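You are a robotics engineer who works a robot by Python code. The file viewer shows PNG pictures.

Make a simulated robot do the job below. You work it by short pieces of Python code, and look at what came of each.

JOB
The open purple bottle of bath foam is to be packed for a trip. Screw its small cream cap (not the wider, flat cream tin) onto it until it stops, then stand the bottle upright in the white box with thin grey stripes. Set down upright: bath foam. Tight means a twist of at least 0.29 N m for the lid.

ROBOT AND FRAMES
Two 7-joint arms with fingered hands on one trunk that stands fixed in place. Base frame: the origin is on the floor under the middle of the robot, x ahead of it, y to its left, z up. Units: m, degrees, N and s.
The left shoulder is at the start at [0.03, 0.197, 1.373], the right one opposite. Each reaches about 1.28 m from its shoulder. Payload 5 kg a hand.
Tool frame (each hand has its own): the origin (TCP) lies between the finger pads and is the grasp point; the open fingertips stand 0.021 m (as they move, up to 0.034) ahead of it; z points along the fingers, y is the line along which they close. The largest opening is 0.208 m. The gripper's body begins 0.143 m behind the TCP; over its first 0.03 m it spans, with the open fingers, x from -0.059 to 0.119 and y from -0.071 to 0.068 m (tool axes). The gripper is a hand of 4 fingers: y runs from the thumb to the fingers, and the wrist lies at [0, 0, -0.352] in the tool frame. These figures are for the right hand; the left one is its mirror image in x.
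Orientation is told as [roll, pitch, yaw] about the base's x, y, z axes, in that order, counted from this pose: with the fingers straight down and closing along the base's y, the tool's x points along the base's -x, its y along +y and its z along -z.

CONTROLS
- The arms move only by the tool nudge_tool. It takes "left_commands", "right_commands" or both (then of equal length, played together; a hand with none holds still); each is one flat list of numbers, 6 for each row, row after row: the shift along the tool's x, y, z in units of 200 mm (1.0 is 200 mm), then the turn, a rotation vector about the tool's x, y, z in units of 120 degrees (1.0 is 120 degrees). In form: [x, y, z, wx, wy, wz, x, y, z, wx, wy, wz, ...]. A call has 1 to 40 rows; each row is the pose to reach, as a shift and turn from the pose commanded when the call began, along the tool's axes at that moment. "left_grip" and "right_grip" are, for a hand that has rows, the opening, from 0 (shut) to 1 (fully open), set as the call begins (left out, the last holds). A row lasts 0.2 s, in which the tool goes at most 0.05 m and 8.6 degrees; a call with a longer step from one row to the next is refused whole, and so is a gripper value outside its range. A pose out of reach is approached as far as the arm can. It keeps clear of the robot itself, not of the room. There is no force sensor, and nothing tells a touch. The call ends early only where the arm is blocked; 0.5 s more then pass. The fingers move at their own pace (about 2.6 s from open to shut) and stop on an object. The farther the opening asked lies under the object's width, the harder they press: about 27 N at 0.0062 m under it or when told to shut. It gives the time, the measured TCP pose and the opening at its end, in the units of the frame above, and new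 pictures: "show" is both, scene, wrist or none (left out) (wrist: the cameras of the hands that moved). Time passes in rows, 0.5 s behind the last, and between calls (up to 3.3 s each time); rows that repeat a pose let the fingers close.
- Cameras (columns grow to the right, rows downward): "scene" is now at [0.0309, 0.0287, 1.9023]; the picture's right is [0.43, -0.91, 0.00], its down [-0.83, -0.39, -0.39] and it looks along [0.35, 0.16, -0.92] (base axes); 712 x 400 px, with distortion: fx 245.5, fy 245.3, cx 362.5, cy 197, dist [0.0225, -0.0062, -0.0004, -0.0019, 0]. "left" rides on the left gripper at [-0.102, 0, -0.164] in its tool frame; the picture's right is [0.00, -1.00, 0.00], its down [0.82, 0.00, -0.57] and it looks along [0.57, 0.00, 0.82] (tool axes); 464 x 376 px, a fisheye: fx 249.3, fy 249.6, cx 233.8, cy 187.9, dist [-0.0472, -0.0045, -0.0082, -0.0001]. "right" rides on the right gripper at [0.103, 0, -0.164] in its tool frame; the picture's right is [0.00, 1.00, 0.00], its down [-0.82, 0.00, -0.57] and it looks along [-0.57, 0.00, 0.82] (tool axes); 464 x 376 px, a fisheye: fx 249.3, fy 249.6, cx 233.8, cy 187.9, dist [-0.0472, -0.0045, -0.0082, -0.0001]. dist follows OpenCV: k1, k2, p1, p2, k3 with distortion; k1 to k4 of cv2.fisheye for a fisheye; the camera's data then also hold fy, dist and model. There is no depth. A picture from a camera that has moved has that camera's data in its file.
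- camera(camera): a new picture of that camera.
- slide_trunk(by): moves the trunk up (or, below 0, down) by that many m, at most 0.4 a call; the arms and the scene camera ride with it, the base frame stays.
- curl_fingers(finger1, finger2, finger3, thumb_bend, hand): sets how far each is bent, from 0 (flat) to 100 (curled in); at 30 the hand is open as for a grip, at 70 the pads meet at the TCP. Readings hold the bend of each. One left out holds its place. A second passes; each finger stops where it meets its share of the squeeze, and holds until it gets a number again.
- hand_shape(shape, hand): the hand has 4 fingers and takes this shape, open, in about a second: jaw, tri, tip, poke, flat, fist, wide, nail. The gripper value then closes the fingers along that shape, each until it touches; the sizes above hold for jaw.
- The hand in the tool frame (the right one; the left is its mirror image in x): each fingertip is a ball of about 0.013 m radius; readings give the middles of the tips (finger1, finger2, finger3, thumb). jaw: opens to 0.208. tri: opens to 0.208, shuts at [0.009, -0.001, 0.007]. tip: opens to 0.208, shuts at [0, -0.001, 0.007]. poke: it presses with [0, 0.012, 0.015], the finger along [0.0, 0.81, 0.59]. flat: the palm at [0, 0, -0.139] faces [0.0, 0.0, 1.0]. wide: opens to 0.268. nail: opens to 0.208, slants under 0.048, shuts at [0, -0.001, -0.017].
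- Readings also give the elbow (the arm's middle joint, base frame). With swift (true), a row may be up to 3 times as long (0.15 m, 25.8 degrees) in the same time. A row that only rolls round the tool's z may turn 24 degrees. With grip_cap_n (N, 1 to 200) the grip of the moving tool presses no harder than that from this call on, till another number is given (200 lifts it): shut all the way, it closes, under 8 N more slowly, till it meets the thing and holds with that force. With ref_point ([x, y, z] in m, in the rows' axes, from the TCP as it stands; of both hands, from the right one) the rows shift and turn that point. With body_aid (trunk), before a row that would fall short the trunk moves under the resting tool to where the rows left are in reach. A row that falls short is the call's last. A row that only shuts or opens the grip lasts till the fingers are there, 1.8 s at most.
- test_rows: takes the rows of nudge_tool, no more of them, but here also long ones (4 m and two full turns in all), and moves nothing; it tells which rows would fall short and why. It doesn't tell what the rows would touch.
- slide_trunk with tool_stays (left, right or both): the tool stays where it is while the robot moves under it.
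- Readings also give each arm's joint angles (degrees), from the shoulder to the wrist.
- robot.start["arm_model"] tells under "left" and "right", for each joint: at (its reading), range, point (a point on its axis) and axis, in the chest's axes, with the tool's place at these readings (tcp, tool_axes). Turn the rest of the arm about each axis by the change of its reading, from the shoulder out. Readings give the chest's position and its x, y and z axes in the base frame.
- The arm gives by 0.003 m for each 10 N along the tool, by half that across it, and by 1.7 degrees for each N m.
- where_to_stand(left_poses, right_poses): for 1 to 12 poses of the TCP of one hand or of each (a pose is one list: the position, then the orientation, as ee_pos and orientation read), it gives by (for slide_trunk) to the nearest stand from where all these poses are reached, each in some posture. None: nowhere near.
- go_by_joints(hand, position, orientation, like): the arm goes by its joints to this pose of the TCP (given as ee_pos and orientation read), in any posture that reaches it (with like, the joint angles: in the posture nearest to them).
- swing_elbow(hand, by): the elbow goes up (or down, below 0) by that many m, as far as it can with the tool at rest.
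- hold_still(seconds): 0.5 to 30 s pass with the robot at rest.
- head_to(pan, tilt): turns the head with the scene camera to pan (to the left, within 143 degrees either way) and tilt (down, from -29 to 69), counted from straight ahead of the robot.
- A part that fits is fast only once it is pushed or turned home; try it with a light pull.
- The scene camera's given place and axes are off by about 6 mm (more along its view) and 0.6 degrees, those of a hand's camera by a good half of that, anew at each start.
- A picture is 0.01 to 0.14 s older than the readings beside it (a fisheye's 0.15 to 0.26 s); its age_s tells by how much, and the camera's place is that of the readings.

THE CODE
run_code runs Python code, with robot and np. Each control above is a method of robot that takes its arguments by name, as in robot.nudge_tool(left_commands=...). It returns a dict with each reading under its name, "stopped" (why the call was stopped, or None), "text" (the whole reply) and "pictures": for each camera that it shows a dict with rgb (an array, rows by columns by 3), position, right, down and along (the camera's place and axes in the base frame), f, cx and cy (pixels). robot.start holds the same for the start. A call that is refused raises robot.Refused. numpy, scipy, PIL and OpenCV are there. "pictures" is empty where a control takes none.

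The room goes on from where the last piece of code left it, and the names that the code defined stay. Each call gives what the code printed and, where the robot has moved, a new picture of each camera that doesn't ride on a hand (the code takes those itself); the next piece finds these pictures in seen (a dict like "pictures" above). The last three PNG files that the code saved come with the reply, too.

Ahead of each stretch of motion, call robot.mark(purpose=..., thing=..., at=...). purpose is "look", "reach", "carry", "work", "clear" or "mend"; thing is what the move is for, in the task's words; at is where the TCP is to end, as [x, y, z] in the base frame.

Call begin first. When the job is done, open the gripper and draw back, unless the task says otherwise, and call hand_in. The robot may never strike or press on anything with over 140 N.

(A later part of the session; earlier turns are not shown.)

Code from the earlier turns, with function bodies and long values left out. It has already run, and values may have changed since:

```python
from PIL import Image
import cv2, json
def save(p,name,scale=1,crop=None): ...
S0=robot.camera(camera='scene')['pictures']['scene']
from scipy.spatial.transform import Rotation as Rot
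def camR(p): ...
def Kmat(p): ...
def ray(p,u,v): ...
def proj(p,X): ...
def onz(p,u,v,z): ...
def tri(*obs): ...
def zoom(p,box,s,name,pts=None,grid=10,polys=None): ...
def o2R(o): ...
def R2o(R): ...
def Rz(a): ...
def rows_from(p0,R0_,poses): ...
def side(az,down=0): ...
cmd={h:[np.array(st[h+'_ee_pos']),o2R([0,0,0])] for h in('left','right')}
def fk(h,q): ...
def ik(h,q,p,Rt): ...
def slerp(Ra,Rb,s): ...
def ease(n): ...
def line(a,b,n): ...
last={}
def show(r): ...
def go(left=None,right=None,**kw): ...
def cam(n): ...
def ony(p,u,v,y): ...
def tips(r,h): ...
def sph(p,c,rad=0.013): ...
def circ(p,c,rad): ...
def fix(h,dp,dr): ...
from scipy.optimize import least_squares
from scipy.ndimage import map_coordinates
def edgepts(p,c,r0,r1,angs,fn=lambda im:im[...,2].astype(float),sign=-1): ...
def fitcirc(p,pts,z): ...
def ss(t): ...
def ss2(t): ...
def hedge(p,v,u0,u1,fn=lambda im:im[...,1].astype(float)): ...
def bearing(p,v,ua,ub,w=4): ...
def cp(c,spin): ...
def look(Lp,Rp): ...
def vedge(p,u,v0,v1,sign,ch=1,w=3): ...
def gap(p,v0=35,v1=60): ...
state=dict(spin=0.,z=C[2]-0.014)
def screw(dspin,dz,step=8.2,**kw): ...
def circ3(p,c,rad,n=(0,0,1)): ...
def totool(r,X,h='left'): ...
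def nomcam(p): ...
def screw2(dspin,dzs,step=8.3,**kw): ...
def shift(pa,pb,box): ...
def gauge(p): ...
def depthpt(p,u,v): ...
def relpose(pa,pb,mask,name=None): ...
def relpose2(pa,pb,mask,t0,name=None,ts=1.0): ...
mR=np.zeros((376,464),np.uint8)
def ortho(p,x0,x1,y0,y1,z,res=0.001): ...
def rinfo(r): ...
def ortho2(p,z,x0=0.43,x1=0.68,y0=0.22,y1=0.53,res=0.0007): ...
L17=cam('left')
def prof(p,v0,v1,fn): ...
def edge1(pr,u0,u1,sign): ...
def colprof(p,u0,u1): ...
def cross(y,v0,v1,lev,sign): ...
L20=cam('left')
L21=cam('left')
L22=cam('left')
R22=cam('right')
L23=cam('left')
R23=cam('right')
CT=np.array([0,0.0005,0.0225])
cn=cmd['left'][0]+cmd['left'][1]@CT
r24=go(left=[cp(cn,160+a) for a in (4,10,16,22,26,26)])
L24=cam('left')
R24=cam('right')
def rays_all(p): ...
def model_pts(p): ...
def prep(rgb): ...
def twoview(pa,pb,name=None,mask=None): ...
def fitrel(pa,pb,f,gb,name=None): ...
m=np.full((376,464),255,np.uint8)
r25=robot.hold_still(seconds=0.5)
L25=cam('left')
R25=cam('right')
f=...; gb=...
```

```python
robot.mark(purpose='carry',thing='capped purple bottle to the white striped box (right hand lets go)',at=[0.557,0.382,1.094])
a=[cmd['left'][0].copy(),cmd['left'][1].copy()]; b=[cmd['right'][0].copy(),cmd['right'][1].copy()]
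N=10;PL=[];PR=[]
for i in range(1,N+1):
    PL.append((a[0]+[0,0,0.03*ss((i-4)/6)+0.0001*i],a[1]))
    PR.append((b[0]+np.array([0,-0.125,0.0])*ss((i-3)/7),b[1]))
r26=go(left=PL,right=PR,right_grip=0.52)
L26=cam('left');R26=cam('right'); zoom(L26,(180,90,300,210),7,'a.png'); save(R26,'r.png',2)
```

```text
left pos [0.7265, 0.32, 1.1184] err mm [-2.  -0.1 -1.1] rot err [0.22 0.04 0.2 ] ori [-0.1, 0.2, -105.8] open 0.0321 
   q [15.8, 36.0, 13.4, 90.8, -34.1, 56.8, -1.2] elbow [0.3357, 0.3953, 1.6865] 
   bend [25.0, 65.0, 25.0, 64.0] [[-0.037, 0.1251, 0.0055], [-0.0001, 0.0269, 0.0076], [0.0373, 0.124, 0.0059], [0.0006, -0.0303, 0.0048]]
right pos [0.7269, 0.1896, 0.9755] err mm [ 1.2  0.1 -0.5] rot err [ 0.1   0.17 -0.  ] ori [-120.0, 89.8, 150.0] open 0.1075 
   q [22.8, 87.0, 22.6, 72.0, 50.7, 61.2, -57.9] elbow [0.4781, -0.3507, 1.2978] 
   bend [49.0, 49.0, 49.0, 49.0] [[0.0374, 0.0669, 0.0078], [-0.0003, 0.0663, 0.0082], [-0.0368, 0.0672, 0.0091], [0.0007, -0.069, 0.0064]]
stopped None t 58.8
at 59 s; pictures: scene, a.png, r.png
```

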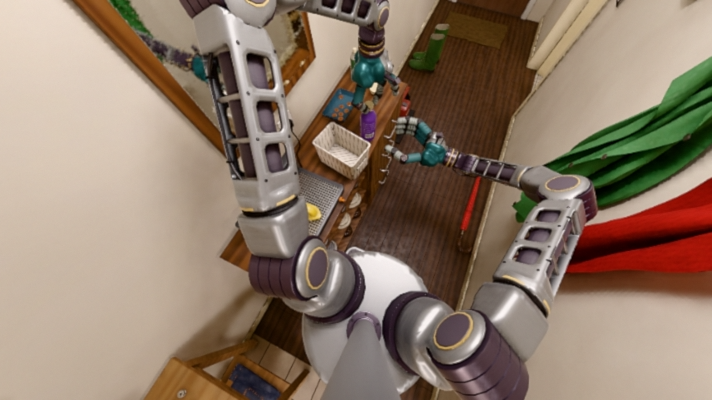

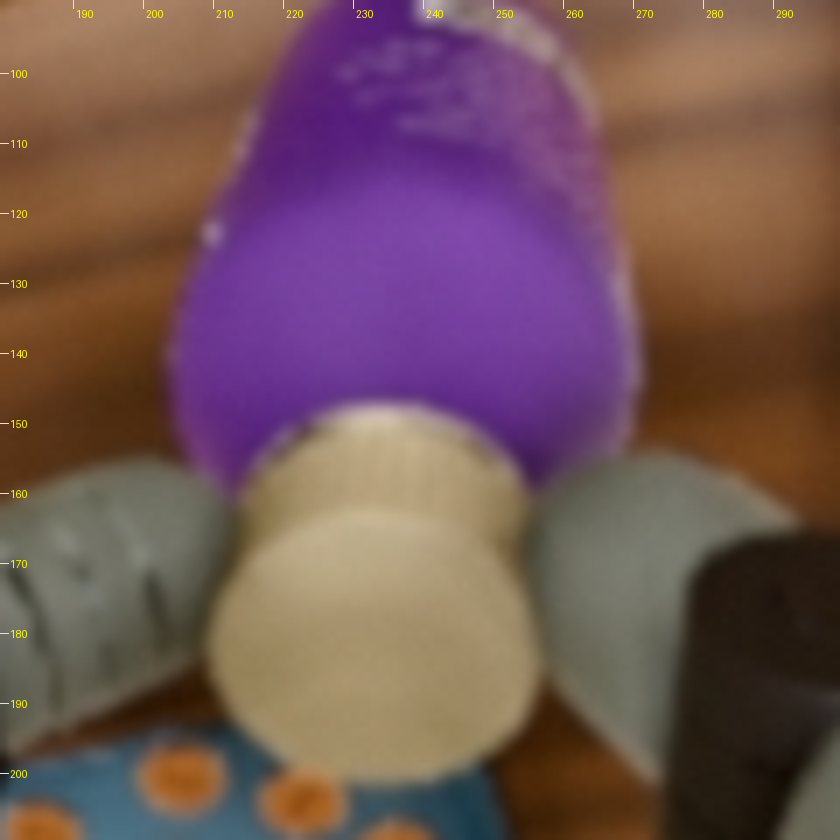

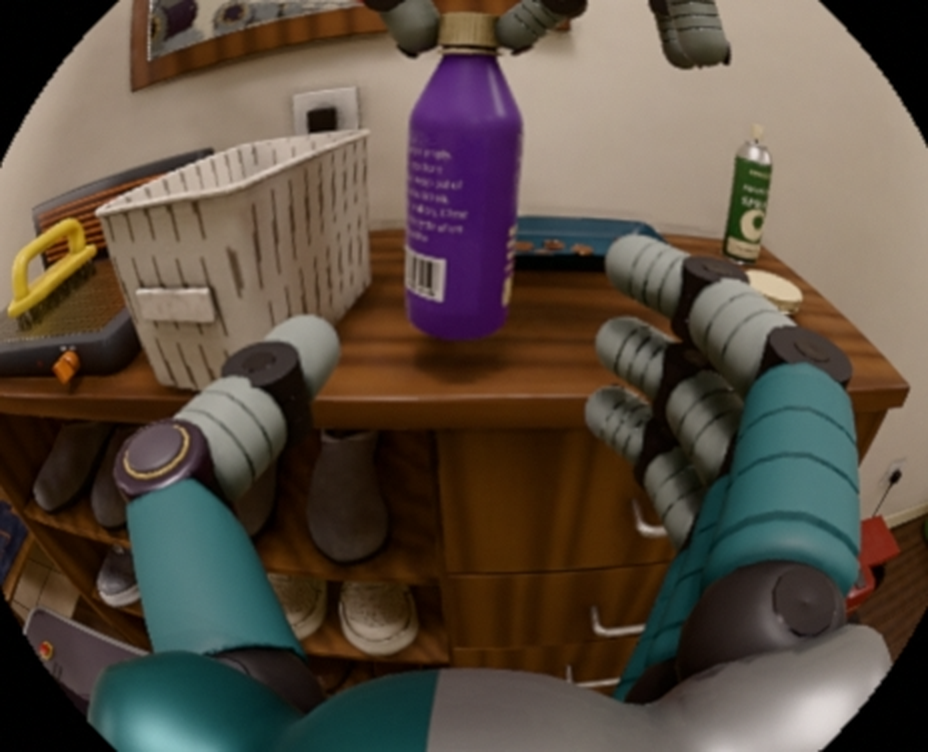

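```python
a=[cmd['left'][0].copy(),cmd['left'][1].copy()]
Rf=Rot.from_euler('y',-2.0,degrees=True).as_matrix()@a[1]
T=np.array([0.5585,0.378]); PL=[]; N=25
for i in range(1,N+1):
    z=a[0][2]+(1.272-a[0][2])*ss(i/8)-(1.272-1.122)*ss((i-15)/10)
    s=ss((i-5)/12)
    PL.append((np.r_[a[0][:2]+(T-a[0][:2])*s,z],slerp(a[1],Rf,s)))
q=last['left_joint angles']
for i,(p,R) in enumerate(PL):
    q=ik('left',q,p,R)
    if i%2==0: print(p,'base z %.3f'%(p[2]-0.1995),np.round(q),fk('left',q)[2][3])
print(robot.test_rows(left_commands=rows_from(*cmd['left'],PL))['text'])
```

```text
[0.7285 0.3201 1.1261] base z 0.927 [ 16.  37.  14.  89. -34.  58.  -2.] [0.3413 0.3926 1.6824]
[0.7285 0.3201 1.1678] base z 0.968 [ 15.  35.  15.  87. -32.  62.  -3.] [0.3278 0.3899 1.6971]
[0.7285 0.3201 1.2237] base z 1.024 [ 14.  32.  16.  85. -31.  67.  -4.] [0.3118 0.3855 1.7136]
[0.7159 0.3244 1.2654] base z 1.066 [ 14.  29.  16.  85. -30.  70.  -5.] [0.2903 0.3849 1.7307]
[0.6844 0.3351 1.272 ] base z 1.073 [ 16.  24.  16.  90. -29.  68.  -6.] [0.259  0.3905 1.7487]
[0.6435 0.3491 1.272 ] base z 1.073 [ 18.  19.  16.  97. -28.  65.  -7.] [0.2201 0.3947 1.7679]
[0.6026 0.363  1.272 ] base z 1.073 [ 21.  14.  16. 103. -27.  62.  -9.] [0.181  0.3945 1.7845]
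[0.5711 0.3737 1.272 ] base z 1.073 [ 22.  10.  16. 108. -26.  60. -11.] [0.151  0.3914 1.7958]
[0.5585 0.378  1.2564] base z 1.057 [ 23.  10.  15. 111. -26.  58. -11.] [0.145  0.392  1.7973]
[0.5585 0.378  1.2192] base z 1.020 [ 24.  12.  14. 113. -28.  54. -10.] [0.1606 0.3983 1.7897]
[0.5585 0.378  1.1748] base z 0.975 [ 24.  15.  13. 115. -31.  49.  -8.] [0.1818 0.4065 1.7783]
[0.5585 0.378  1.1376] base z 0.938 [ 24.  18.  12. 116. -33.  45.  -6.] [0.2015 0.4133 1.7667]
[0.5585 0.378  1.122 ] base z 0.923 [ 24.  19.  11. 117. -34.  43.  -5.] [0.2102 0.416  1.7612]
every row is in reach
left fingertips at the last pose, as now bent (base frame): [[0.668, 0.307, 1.119], [0.584, 0.37, 1.114], [0.687, 0.379, 1.12], [0.529, 0.385, 1.115]]
at 59 s; pictures: scene
```

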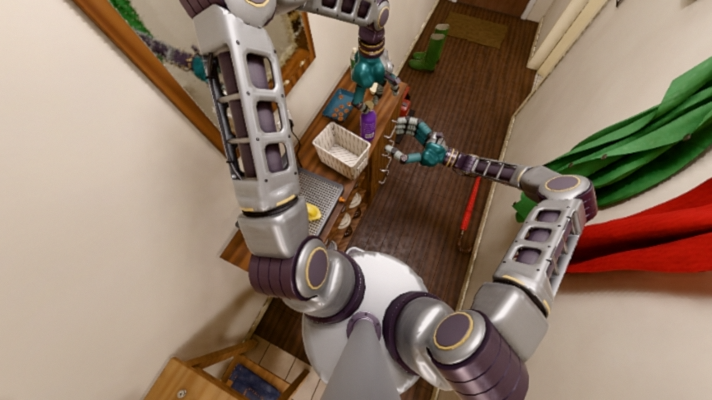

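```python
r27=go(left=PL)
L27=cam('left');R27=cam('right'); save(L27,'l.png',2); zoom(R27,(30,0,230,200),5,'b.png')
```

```text
left pos [0.5573, 0.3768, 1.1211] err mm [-1.2 -1.2 -0.9] rot err [ 0.27  0.05 -0.11] ori [1.8, 0.8, -106.1] open 0.0311 
   q [23.5, 17.8, 10.7, 117.8, -34.3, 42.7, -4.8] elbow [0.2033, 0.4118, 1.7664] 
   bend [25.0, 65.0, 25.0, 64.0] [[-0.037, 0.1251, 0.0055], [-0.0001, 0.0269, 0.0076], [0.0373, 0.124, 0.0059], [0.0006, -0.0303, 0.0048]]
stopped None t 65.1
at 65 s; pictures: scene, l.png, b.png
```

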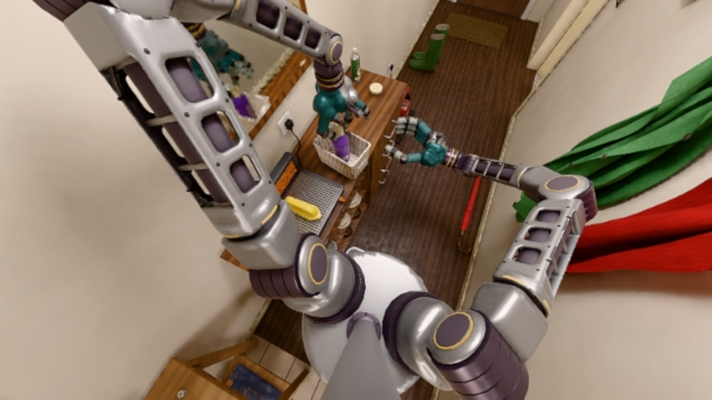

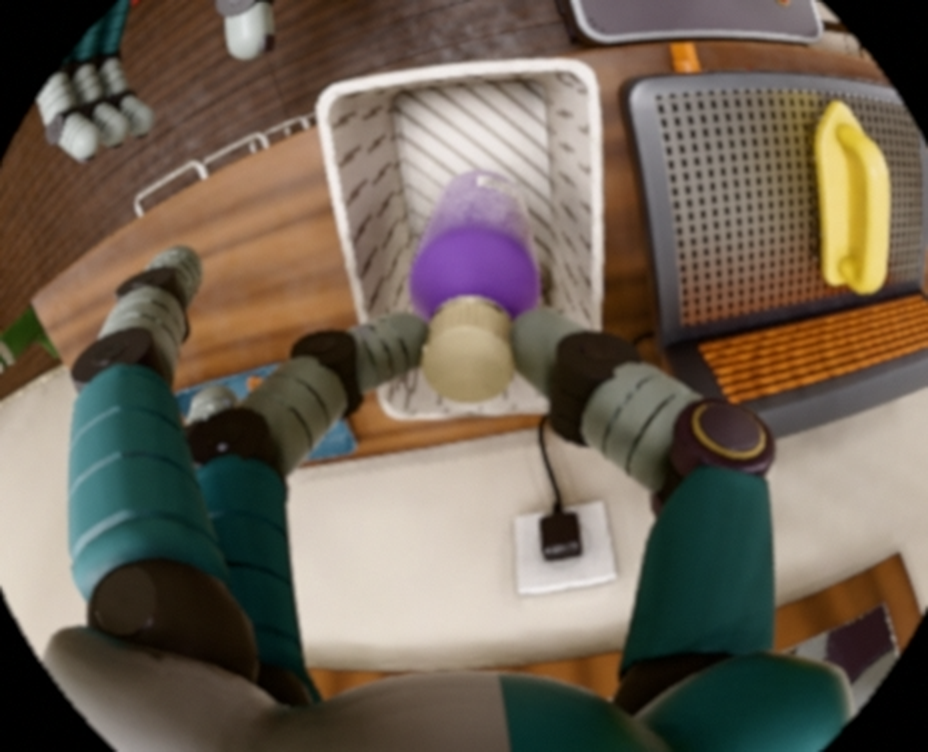

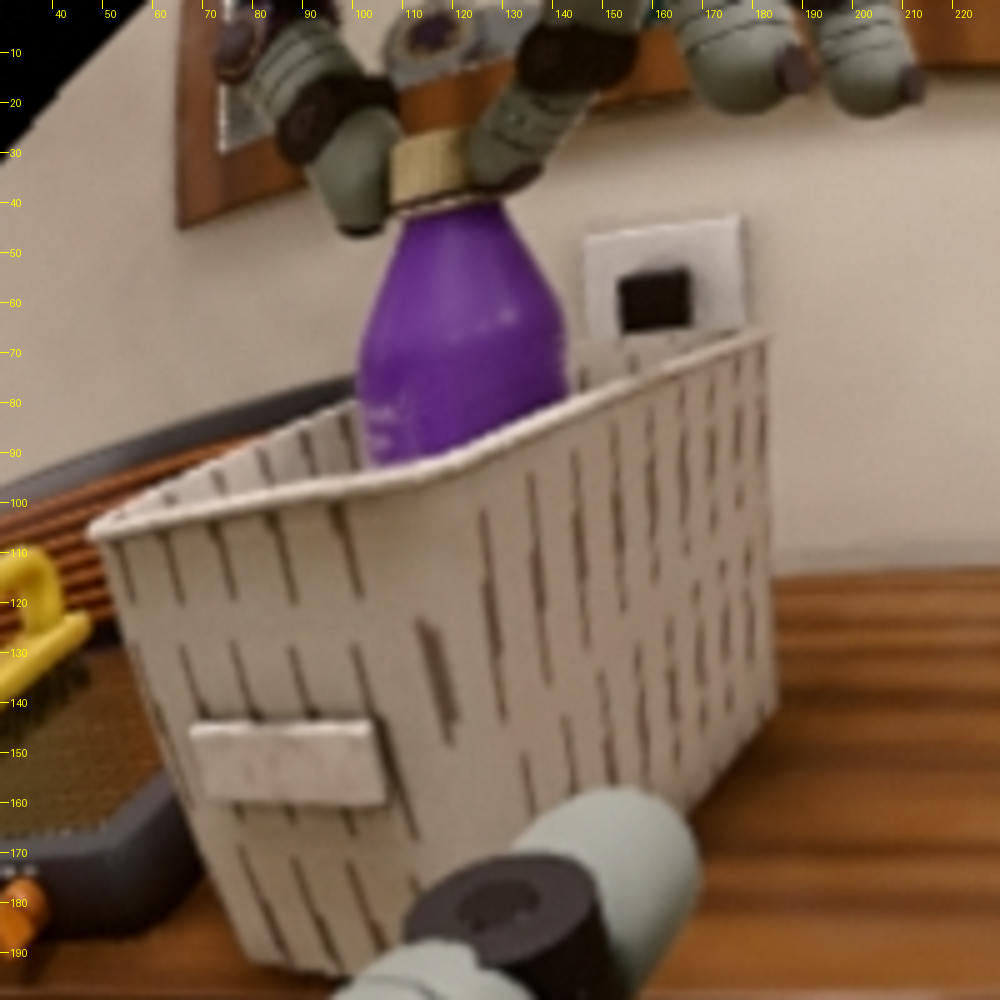

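```python
a=[cmd['left'][0].copy(),cmd['left'][1].copy()]
r28=go(left=[(np.r_[T,z],a[1]) for z in (1.115,1.106,1.099,1.095,1.092,1.090)])
L28=cam('left');R28=cam('right'); zoom(L28,(170,30,310,210),5,'a.png'); zoom(R28,(30,0,230,200),5,'b.png')
print(shift(L27,L28,(215,150,255,200)),shift(L27,L28,(212,112,262,150)))
```

```text
left pos [0.5589, 0.3776, 1.0899] err mm [ 0.4 -0.4 -0.1] rot err [ 0.27  0.05 -0.11] ori [1.8, 0.8, -106.1] open 0.0311 
   q [23.3, 20.4, 9.2, 118.5, -36.6, 39.5, -3.1] elbow [0.2241, 0.4169, 1.7567] 
   bend [25.0, 65.0, 25.0, 64.0] [[-0.037, 0.1251, 0.0055], [-0.0001, 0.0269, 0.0076], [0.0373, 0.124, 0.0059], [0.0006, -0.0303, 0.0048]]
stopped None t 66.6
(0.31, -0.43, 0.96) (0.22, 0.41, 0.96)
at 67 s; pictures: scene, a.png, b.png
```

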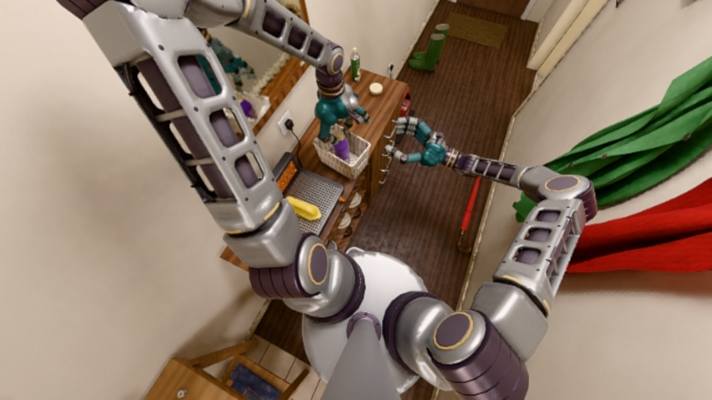

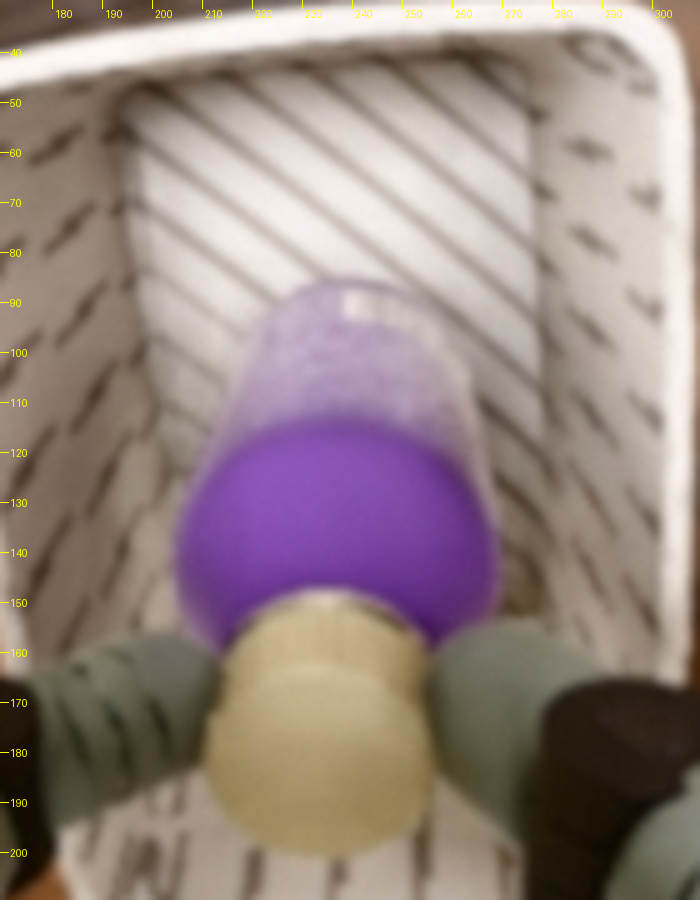

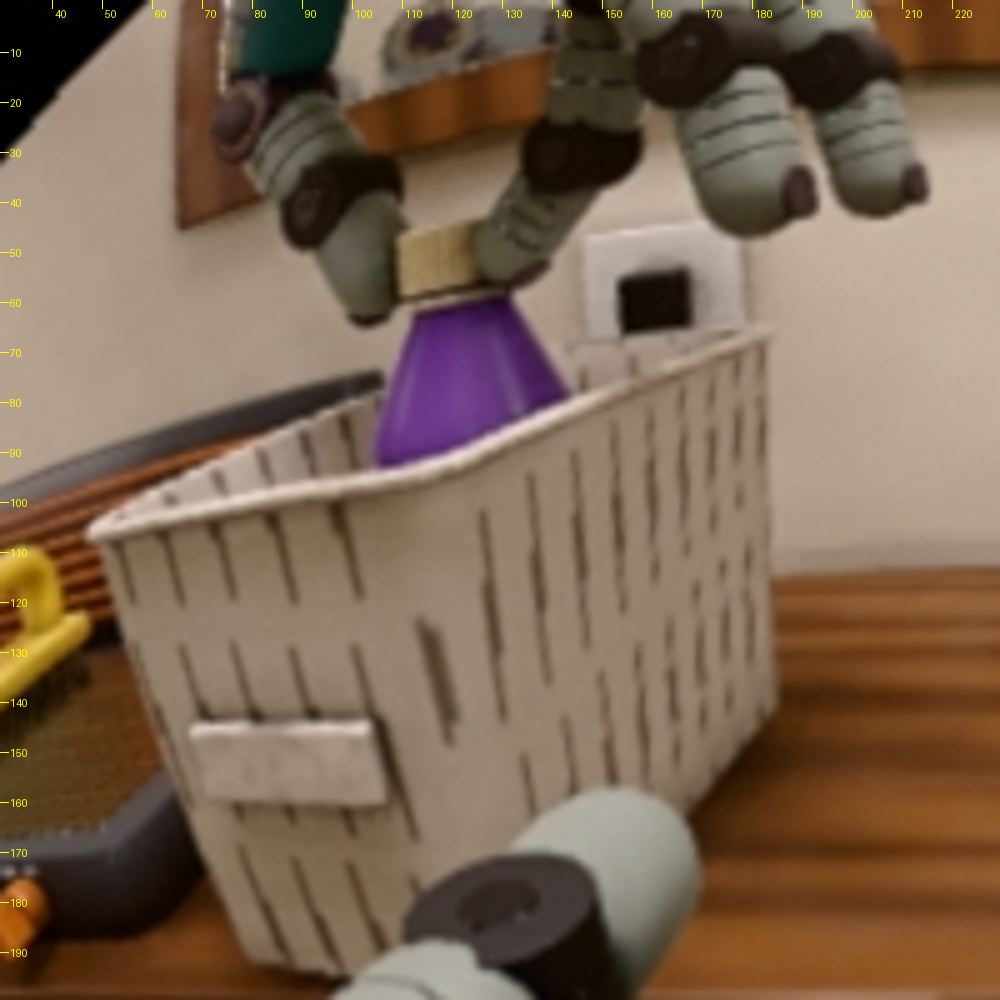

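```python
robot.mark(purpose='clear',thing='purple bottle standing in the box',at=[0.5585,0.37,1.27])
a=[cmd['left'][0].copy(),cmd['left'][1].copy()]
PL=[(a[0],a[1])]*3+[(a[0]+np.array([0,0,0.18])*ss(i/9)+np.array([0,-0.008,0])*ss((i-4)/5),a[1]) for i in range(1,10)]
r29=go(left=PL,left_grip=0.5)
r30=robot.hold_still(seconds=0.5)
L29=cam('left');R29=cam('right');S29=cam('scene'); save(L29,'l.png',2); zoom(R29,(30,0,230,200),5,'b.png')
W=np.hstack([cv2.resize(p['rgb'][40:250,260:420],None,fx=5,fy=5,interpolation=cv2.INTER_CUBIC) for p in (S0,S29)]); Image.fromarray(W).save('s.png')
```

```text
left pos [0.5572, 0.3699, 1.2691] err mm [-1.3 -0.1 -0.9] rot err [ 0.34 -0.08 -0.21] ori [1.9, 0.9, -106.2] open 0.1035 
   q [20.5, 7.7, 13.6, 111.0, -25.6, 59.1, -10.8] elbow [0.1326, 0.3864, 1.8029] 
   bend [2.0, 50.0, 0.0, 50.0] [[-0.0369, 0.1615, -0.0157], [0.0, 0.065, 0.0085], [0.0373, 0.1635, -0.0189], [-0.0001, -0.067, 0.0061]]
stopped None t 70.9
at 71 s; pictures: scene, l.png, b.png, s.png
```

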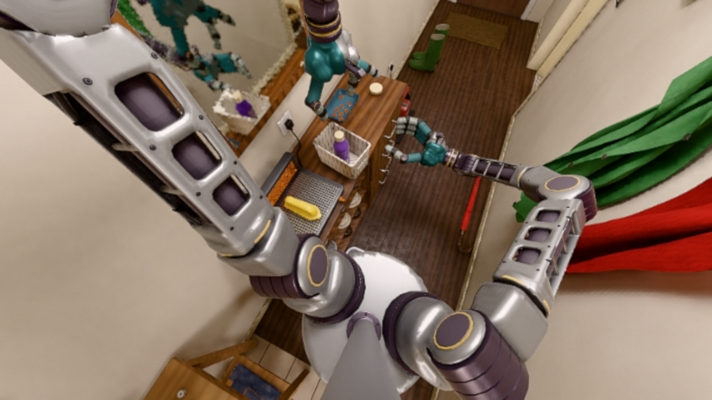

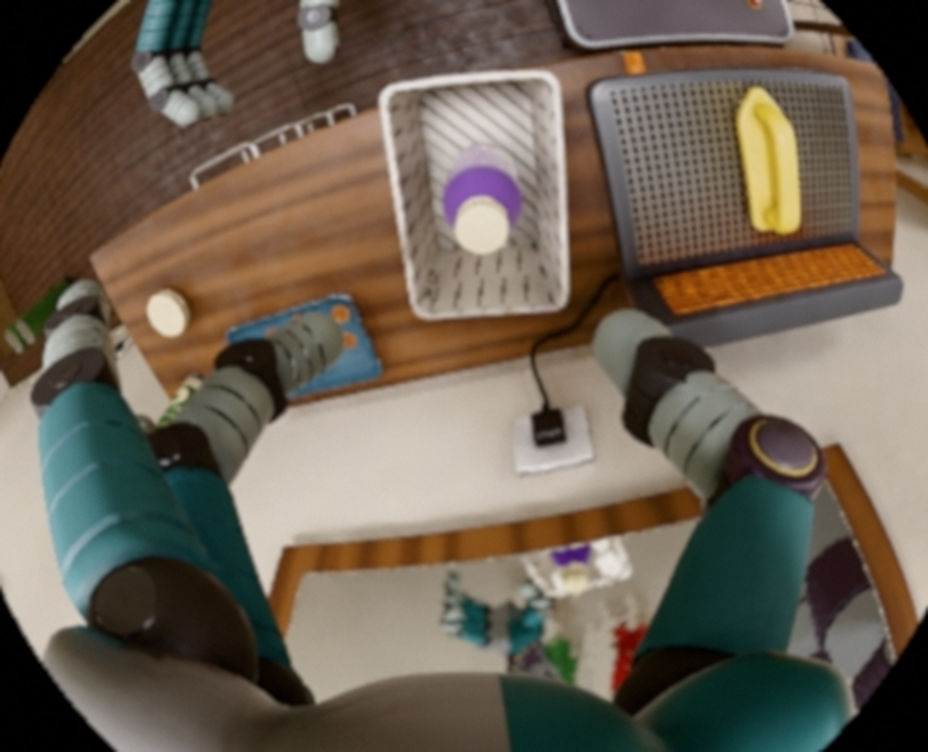

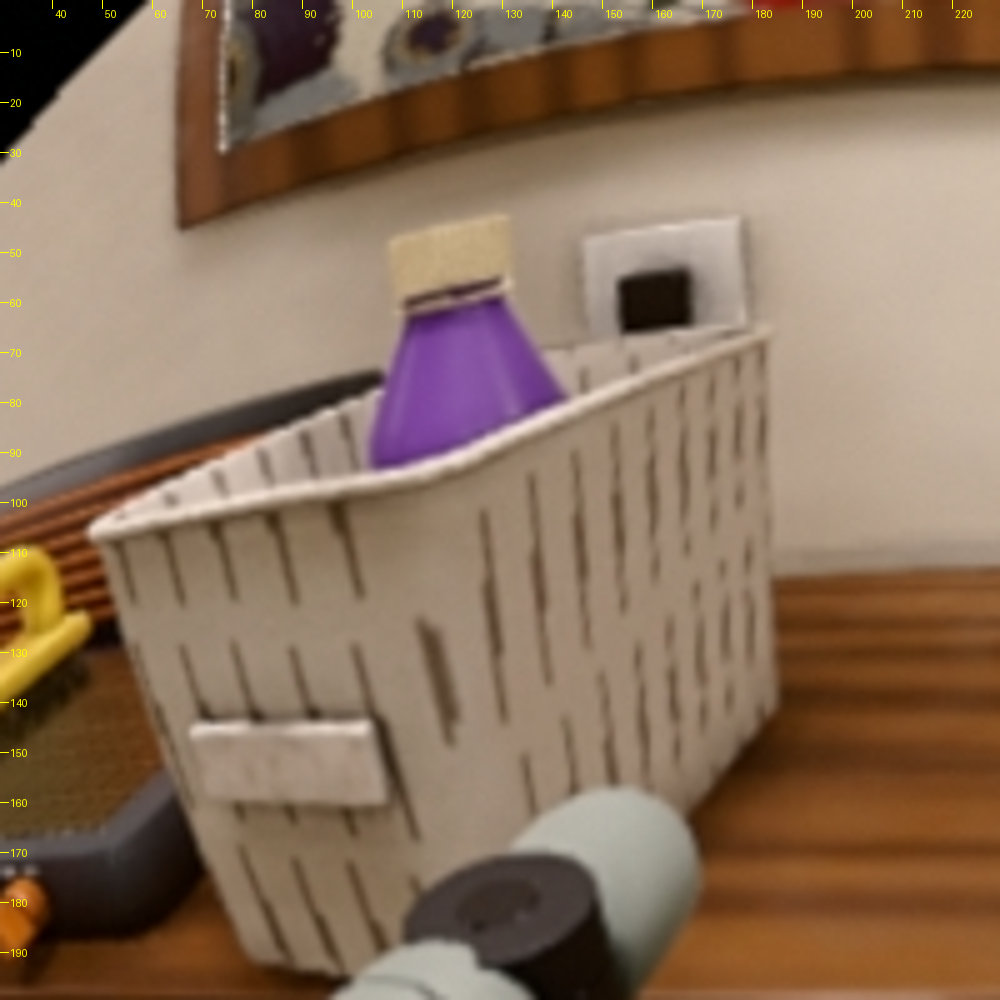

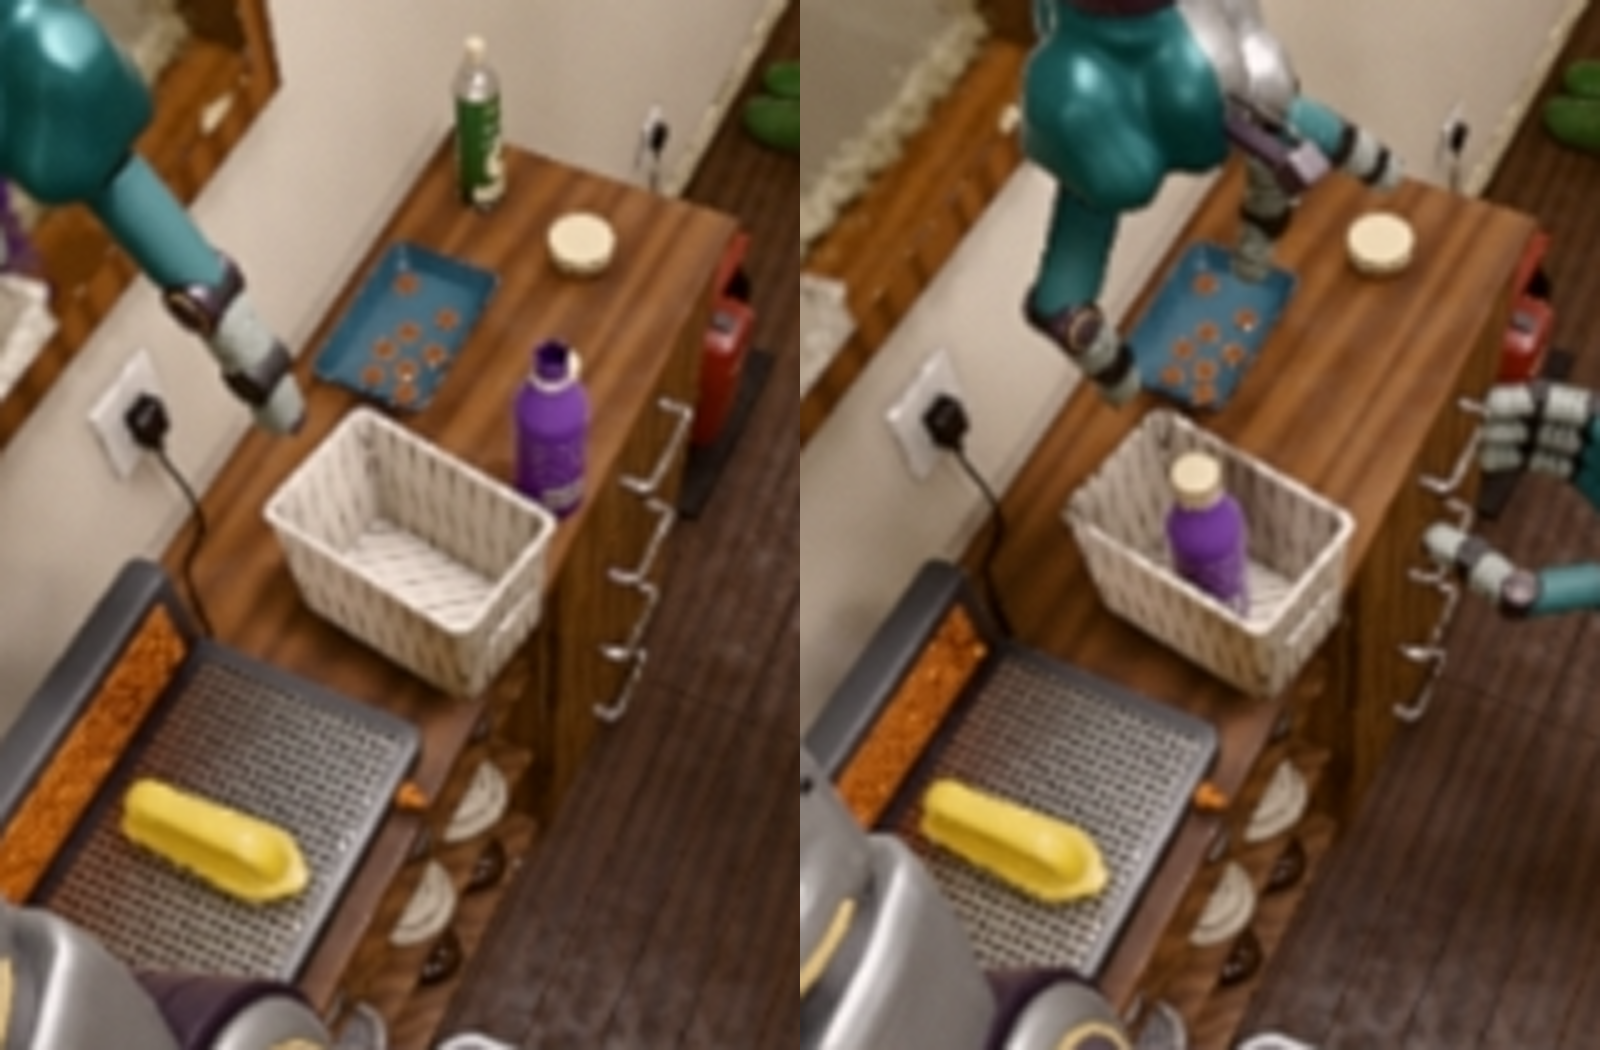

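Request:
hand_in()

```text
Handed in.
```

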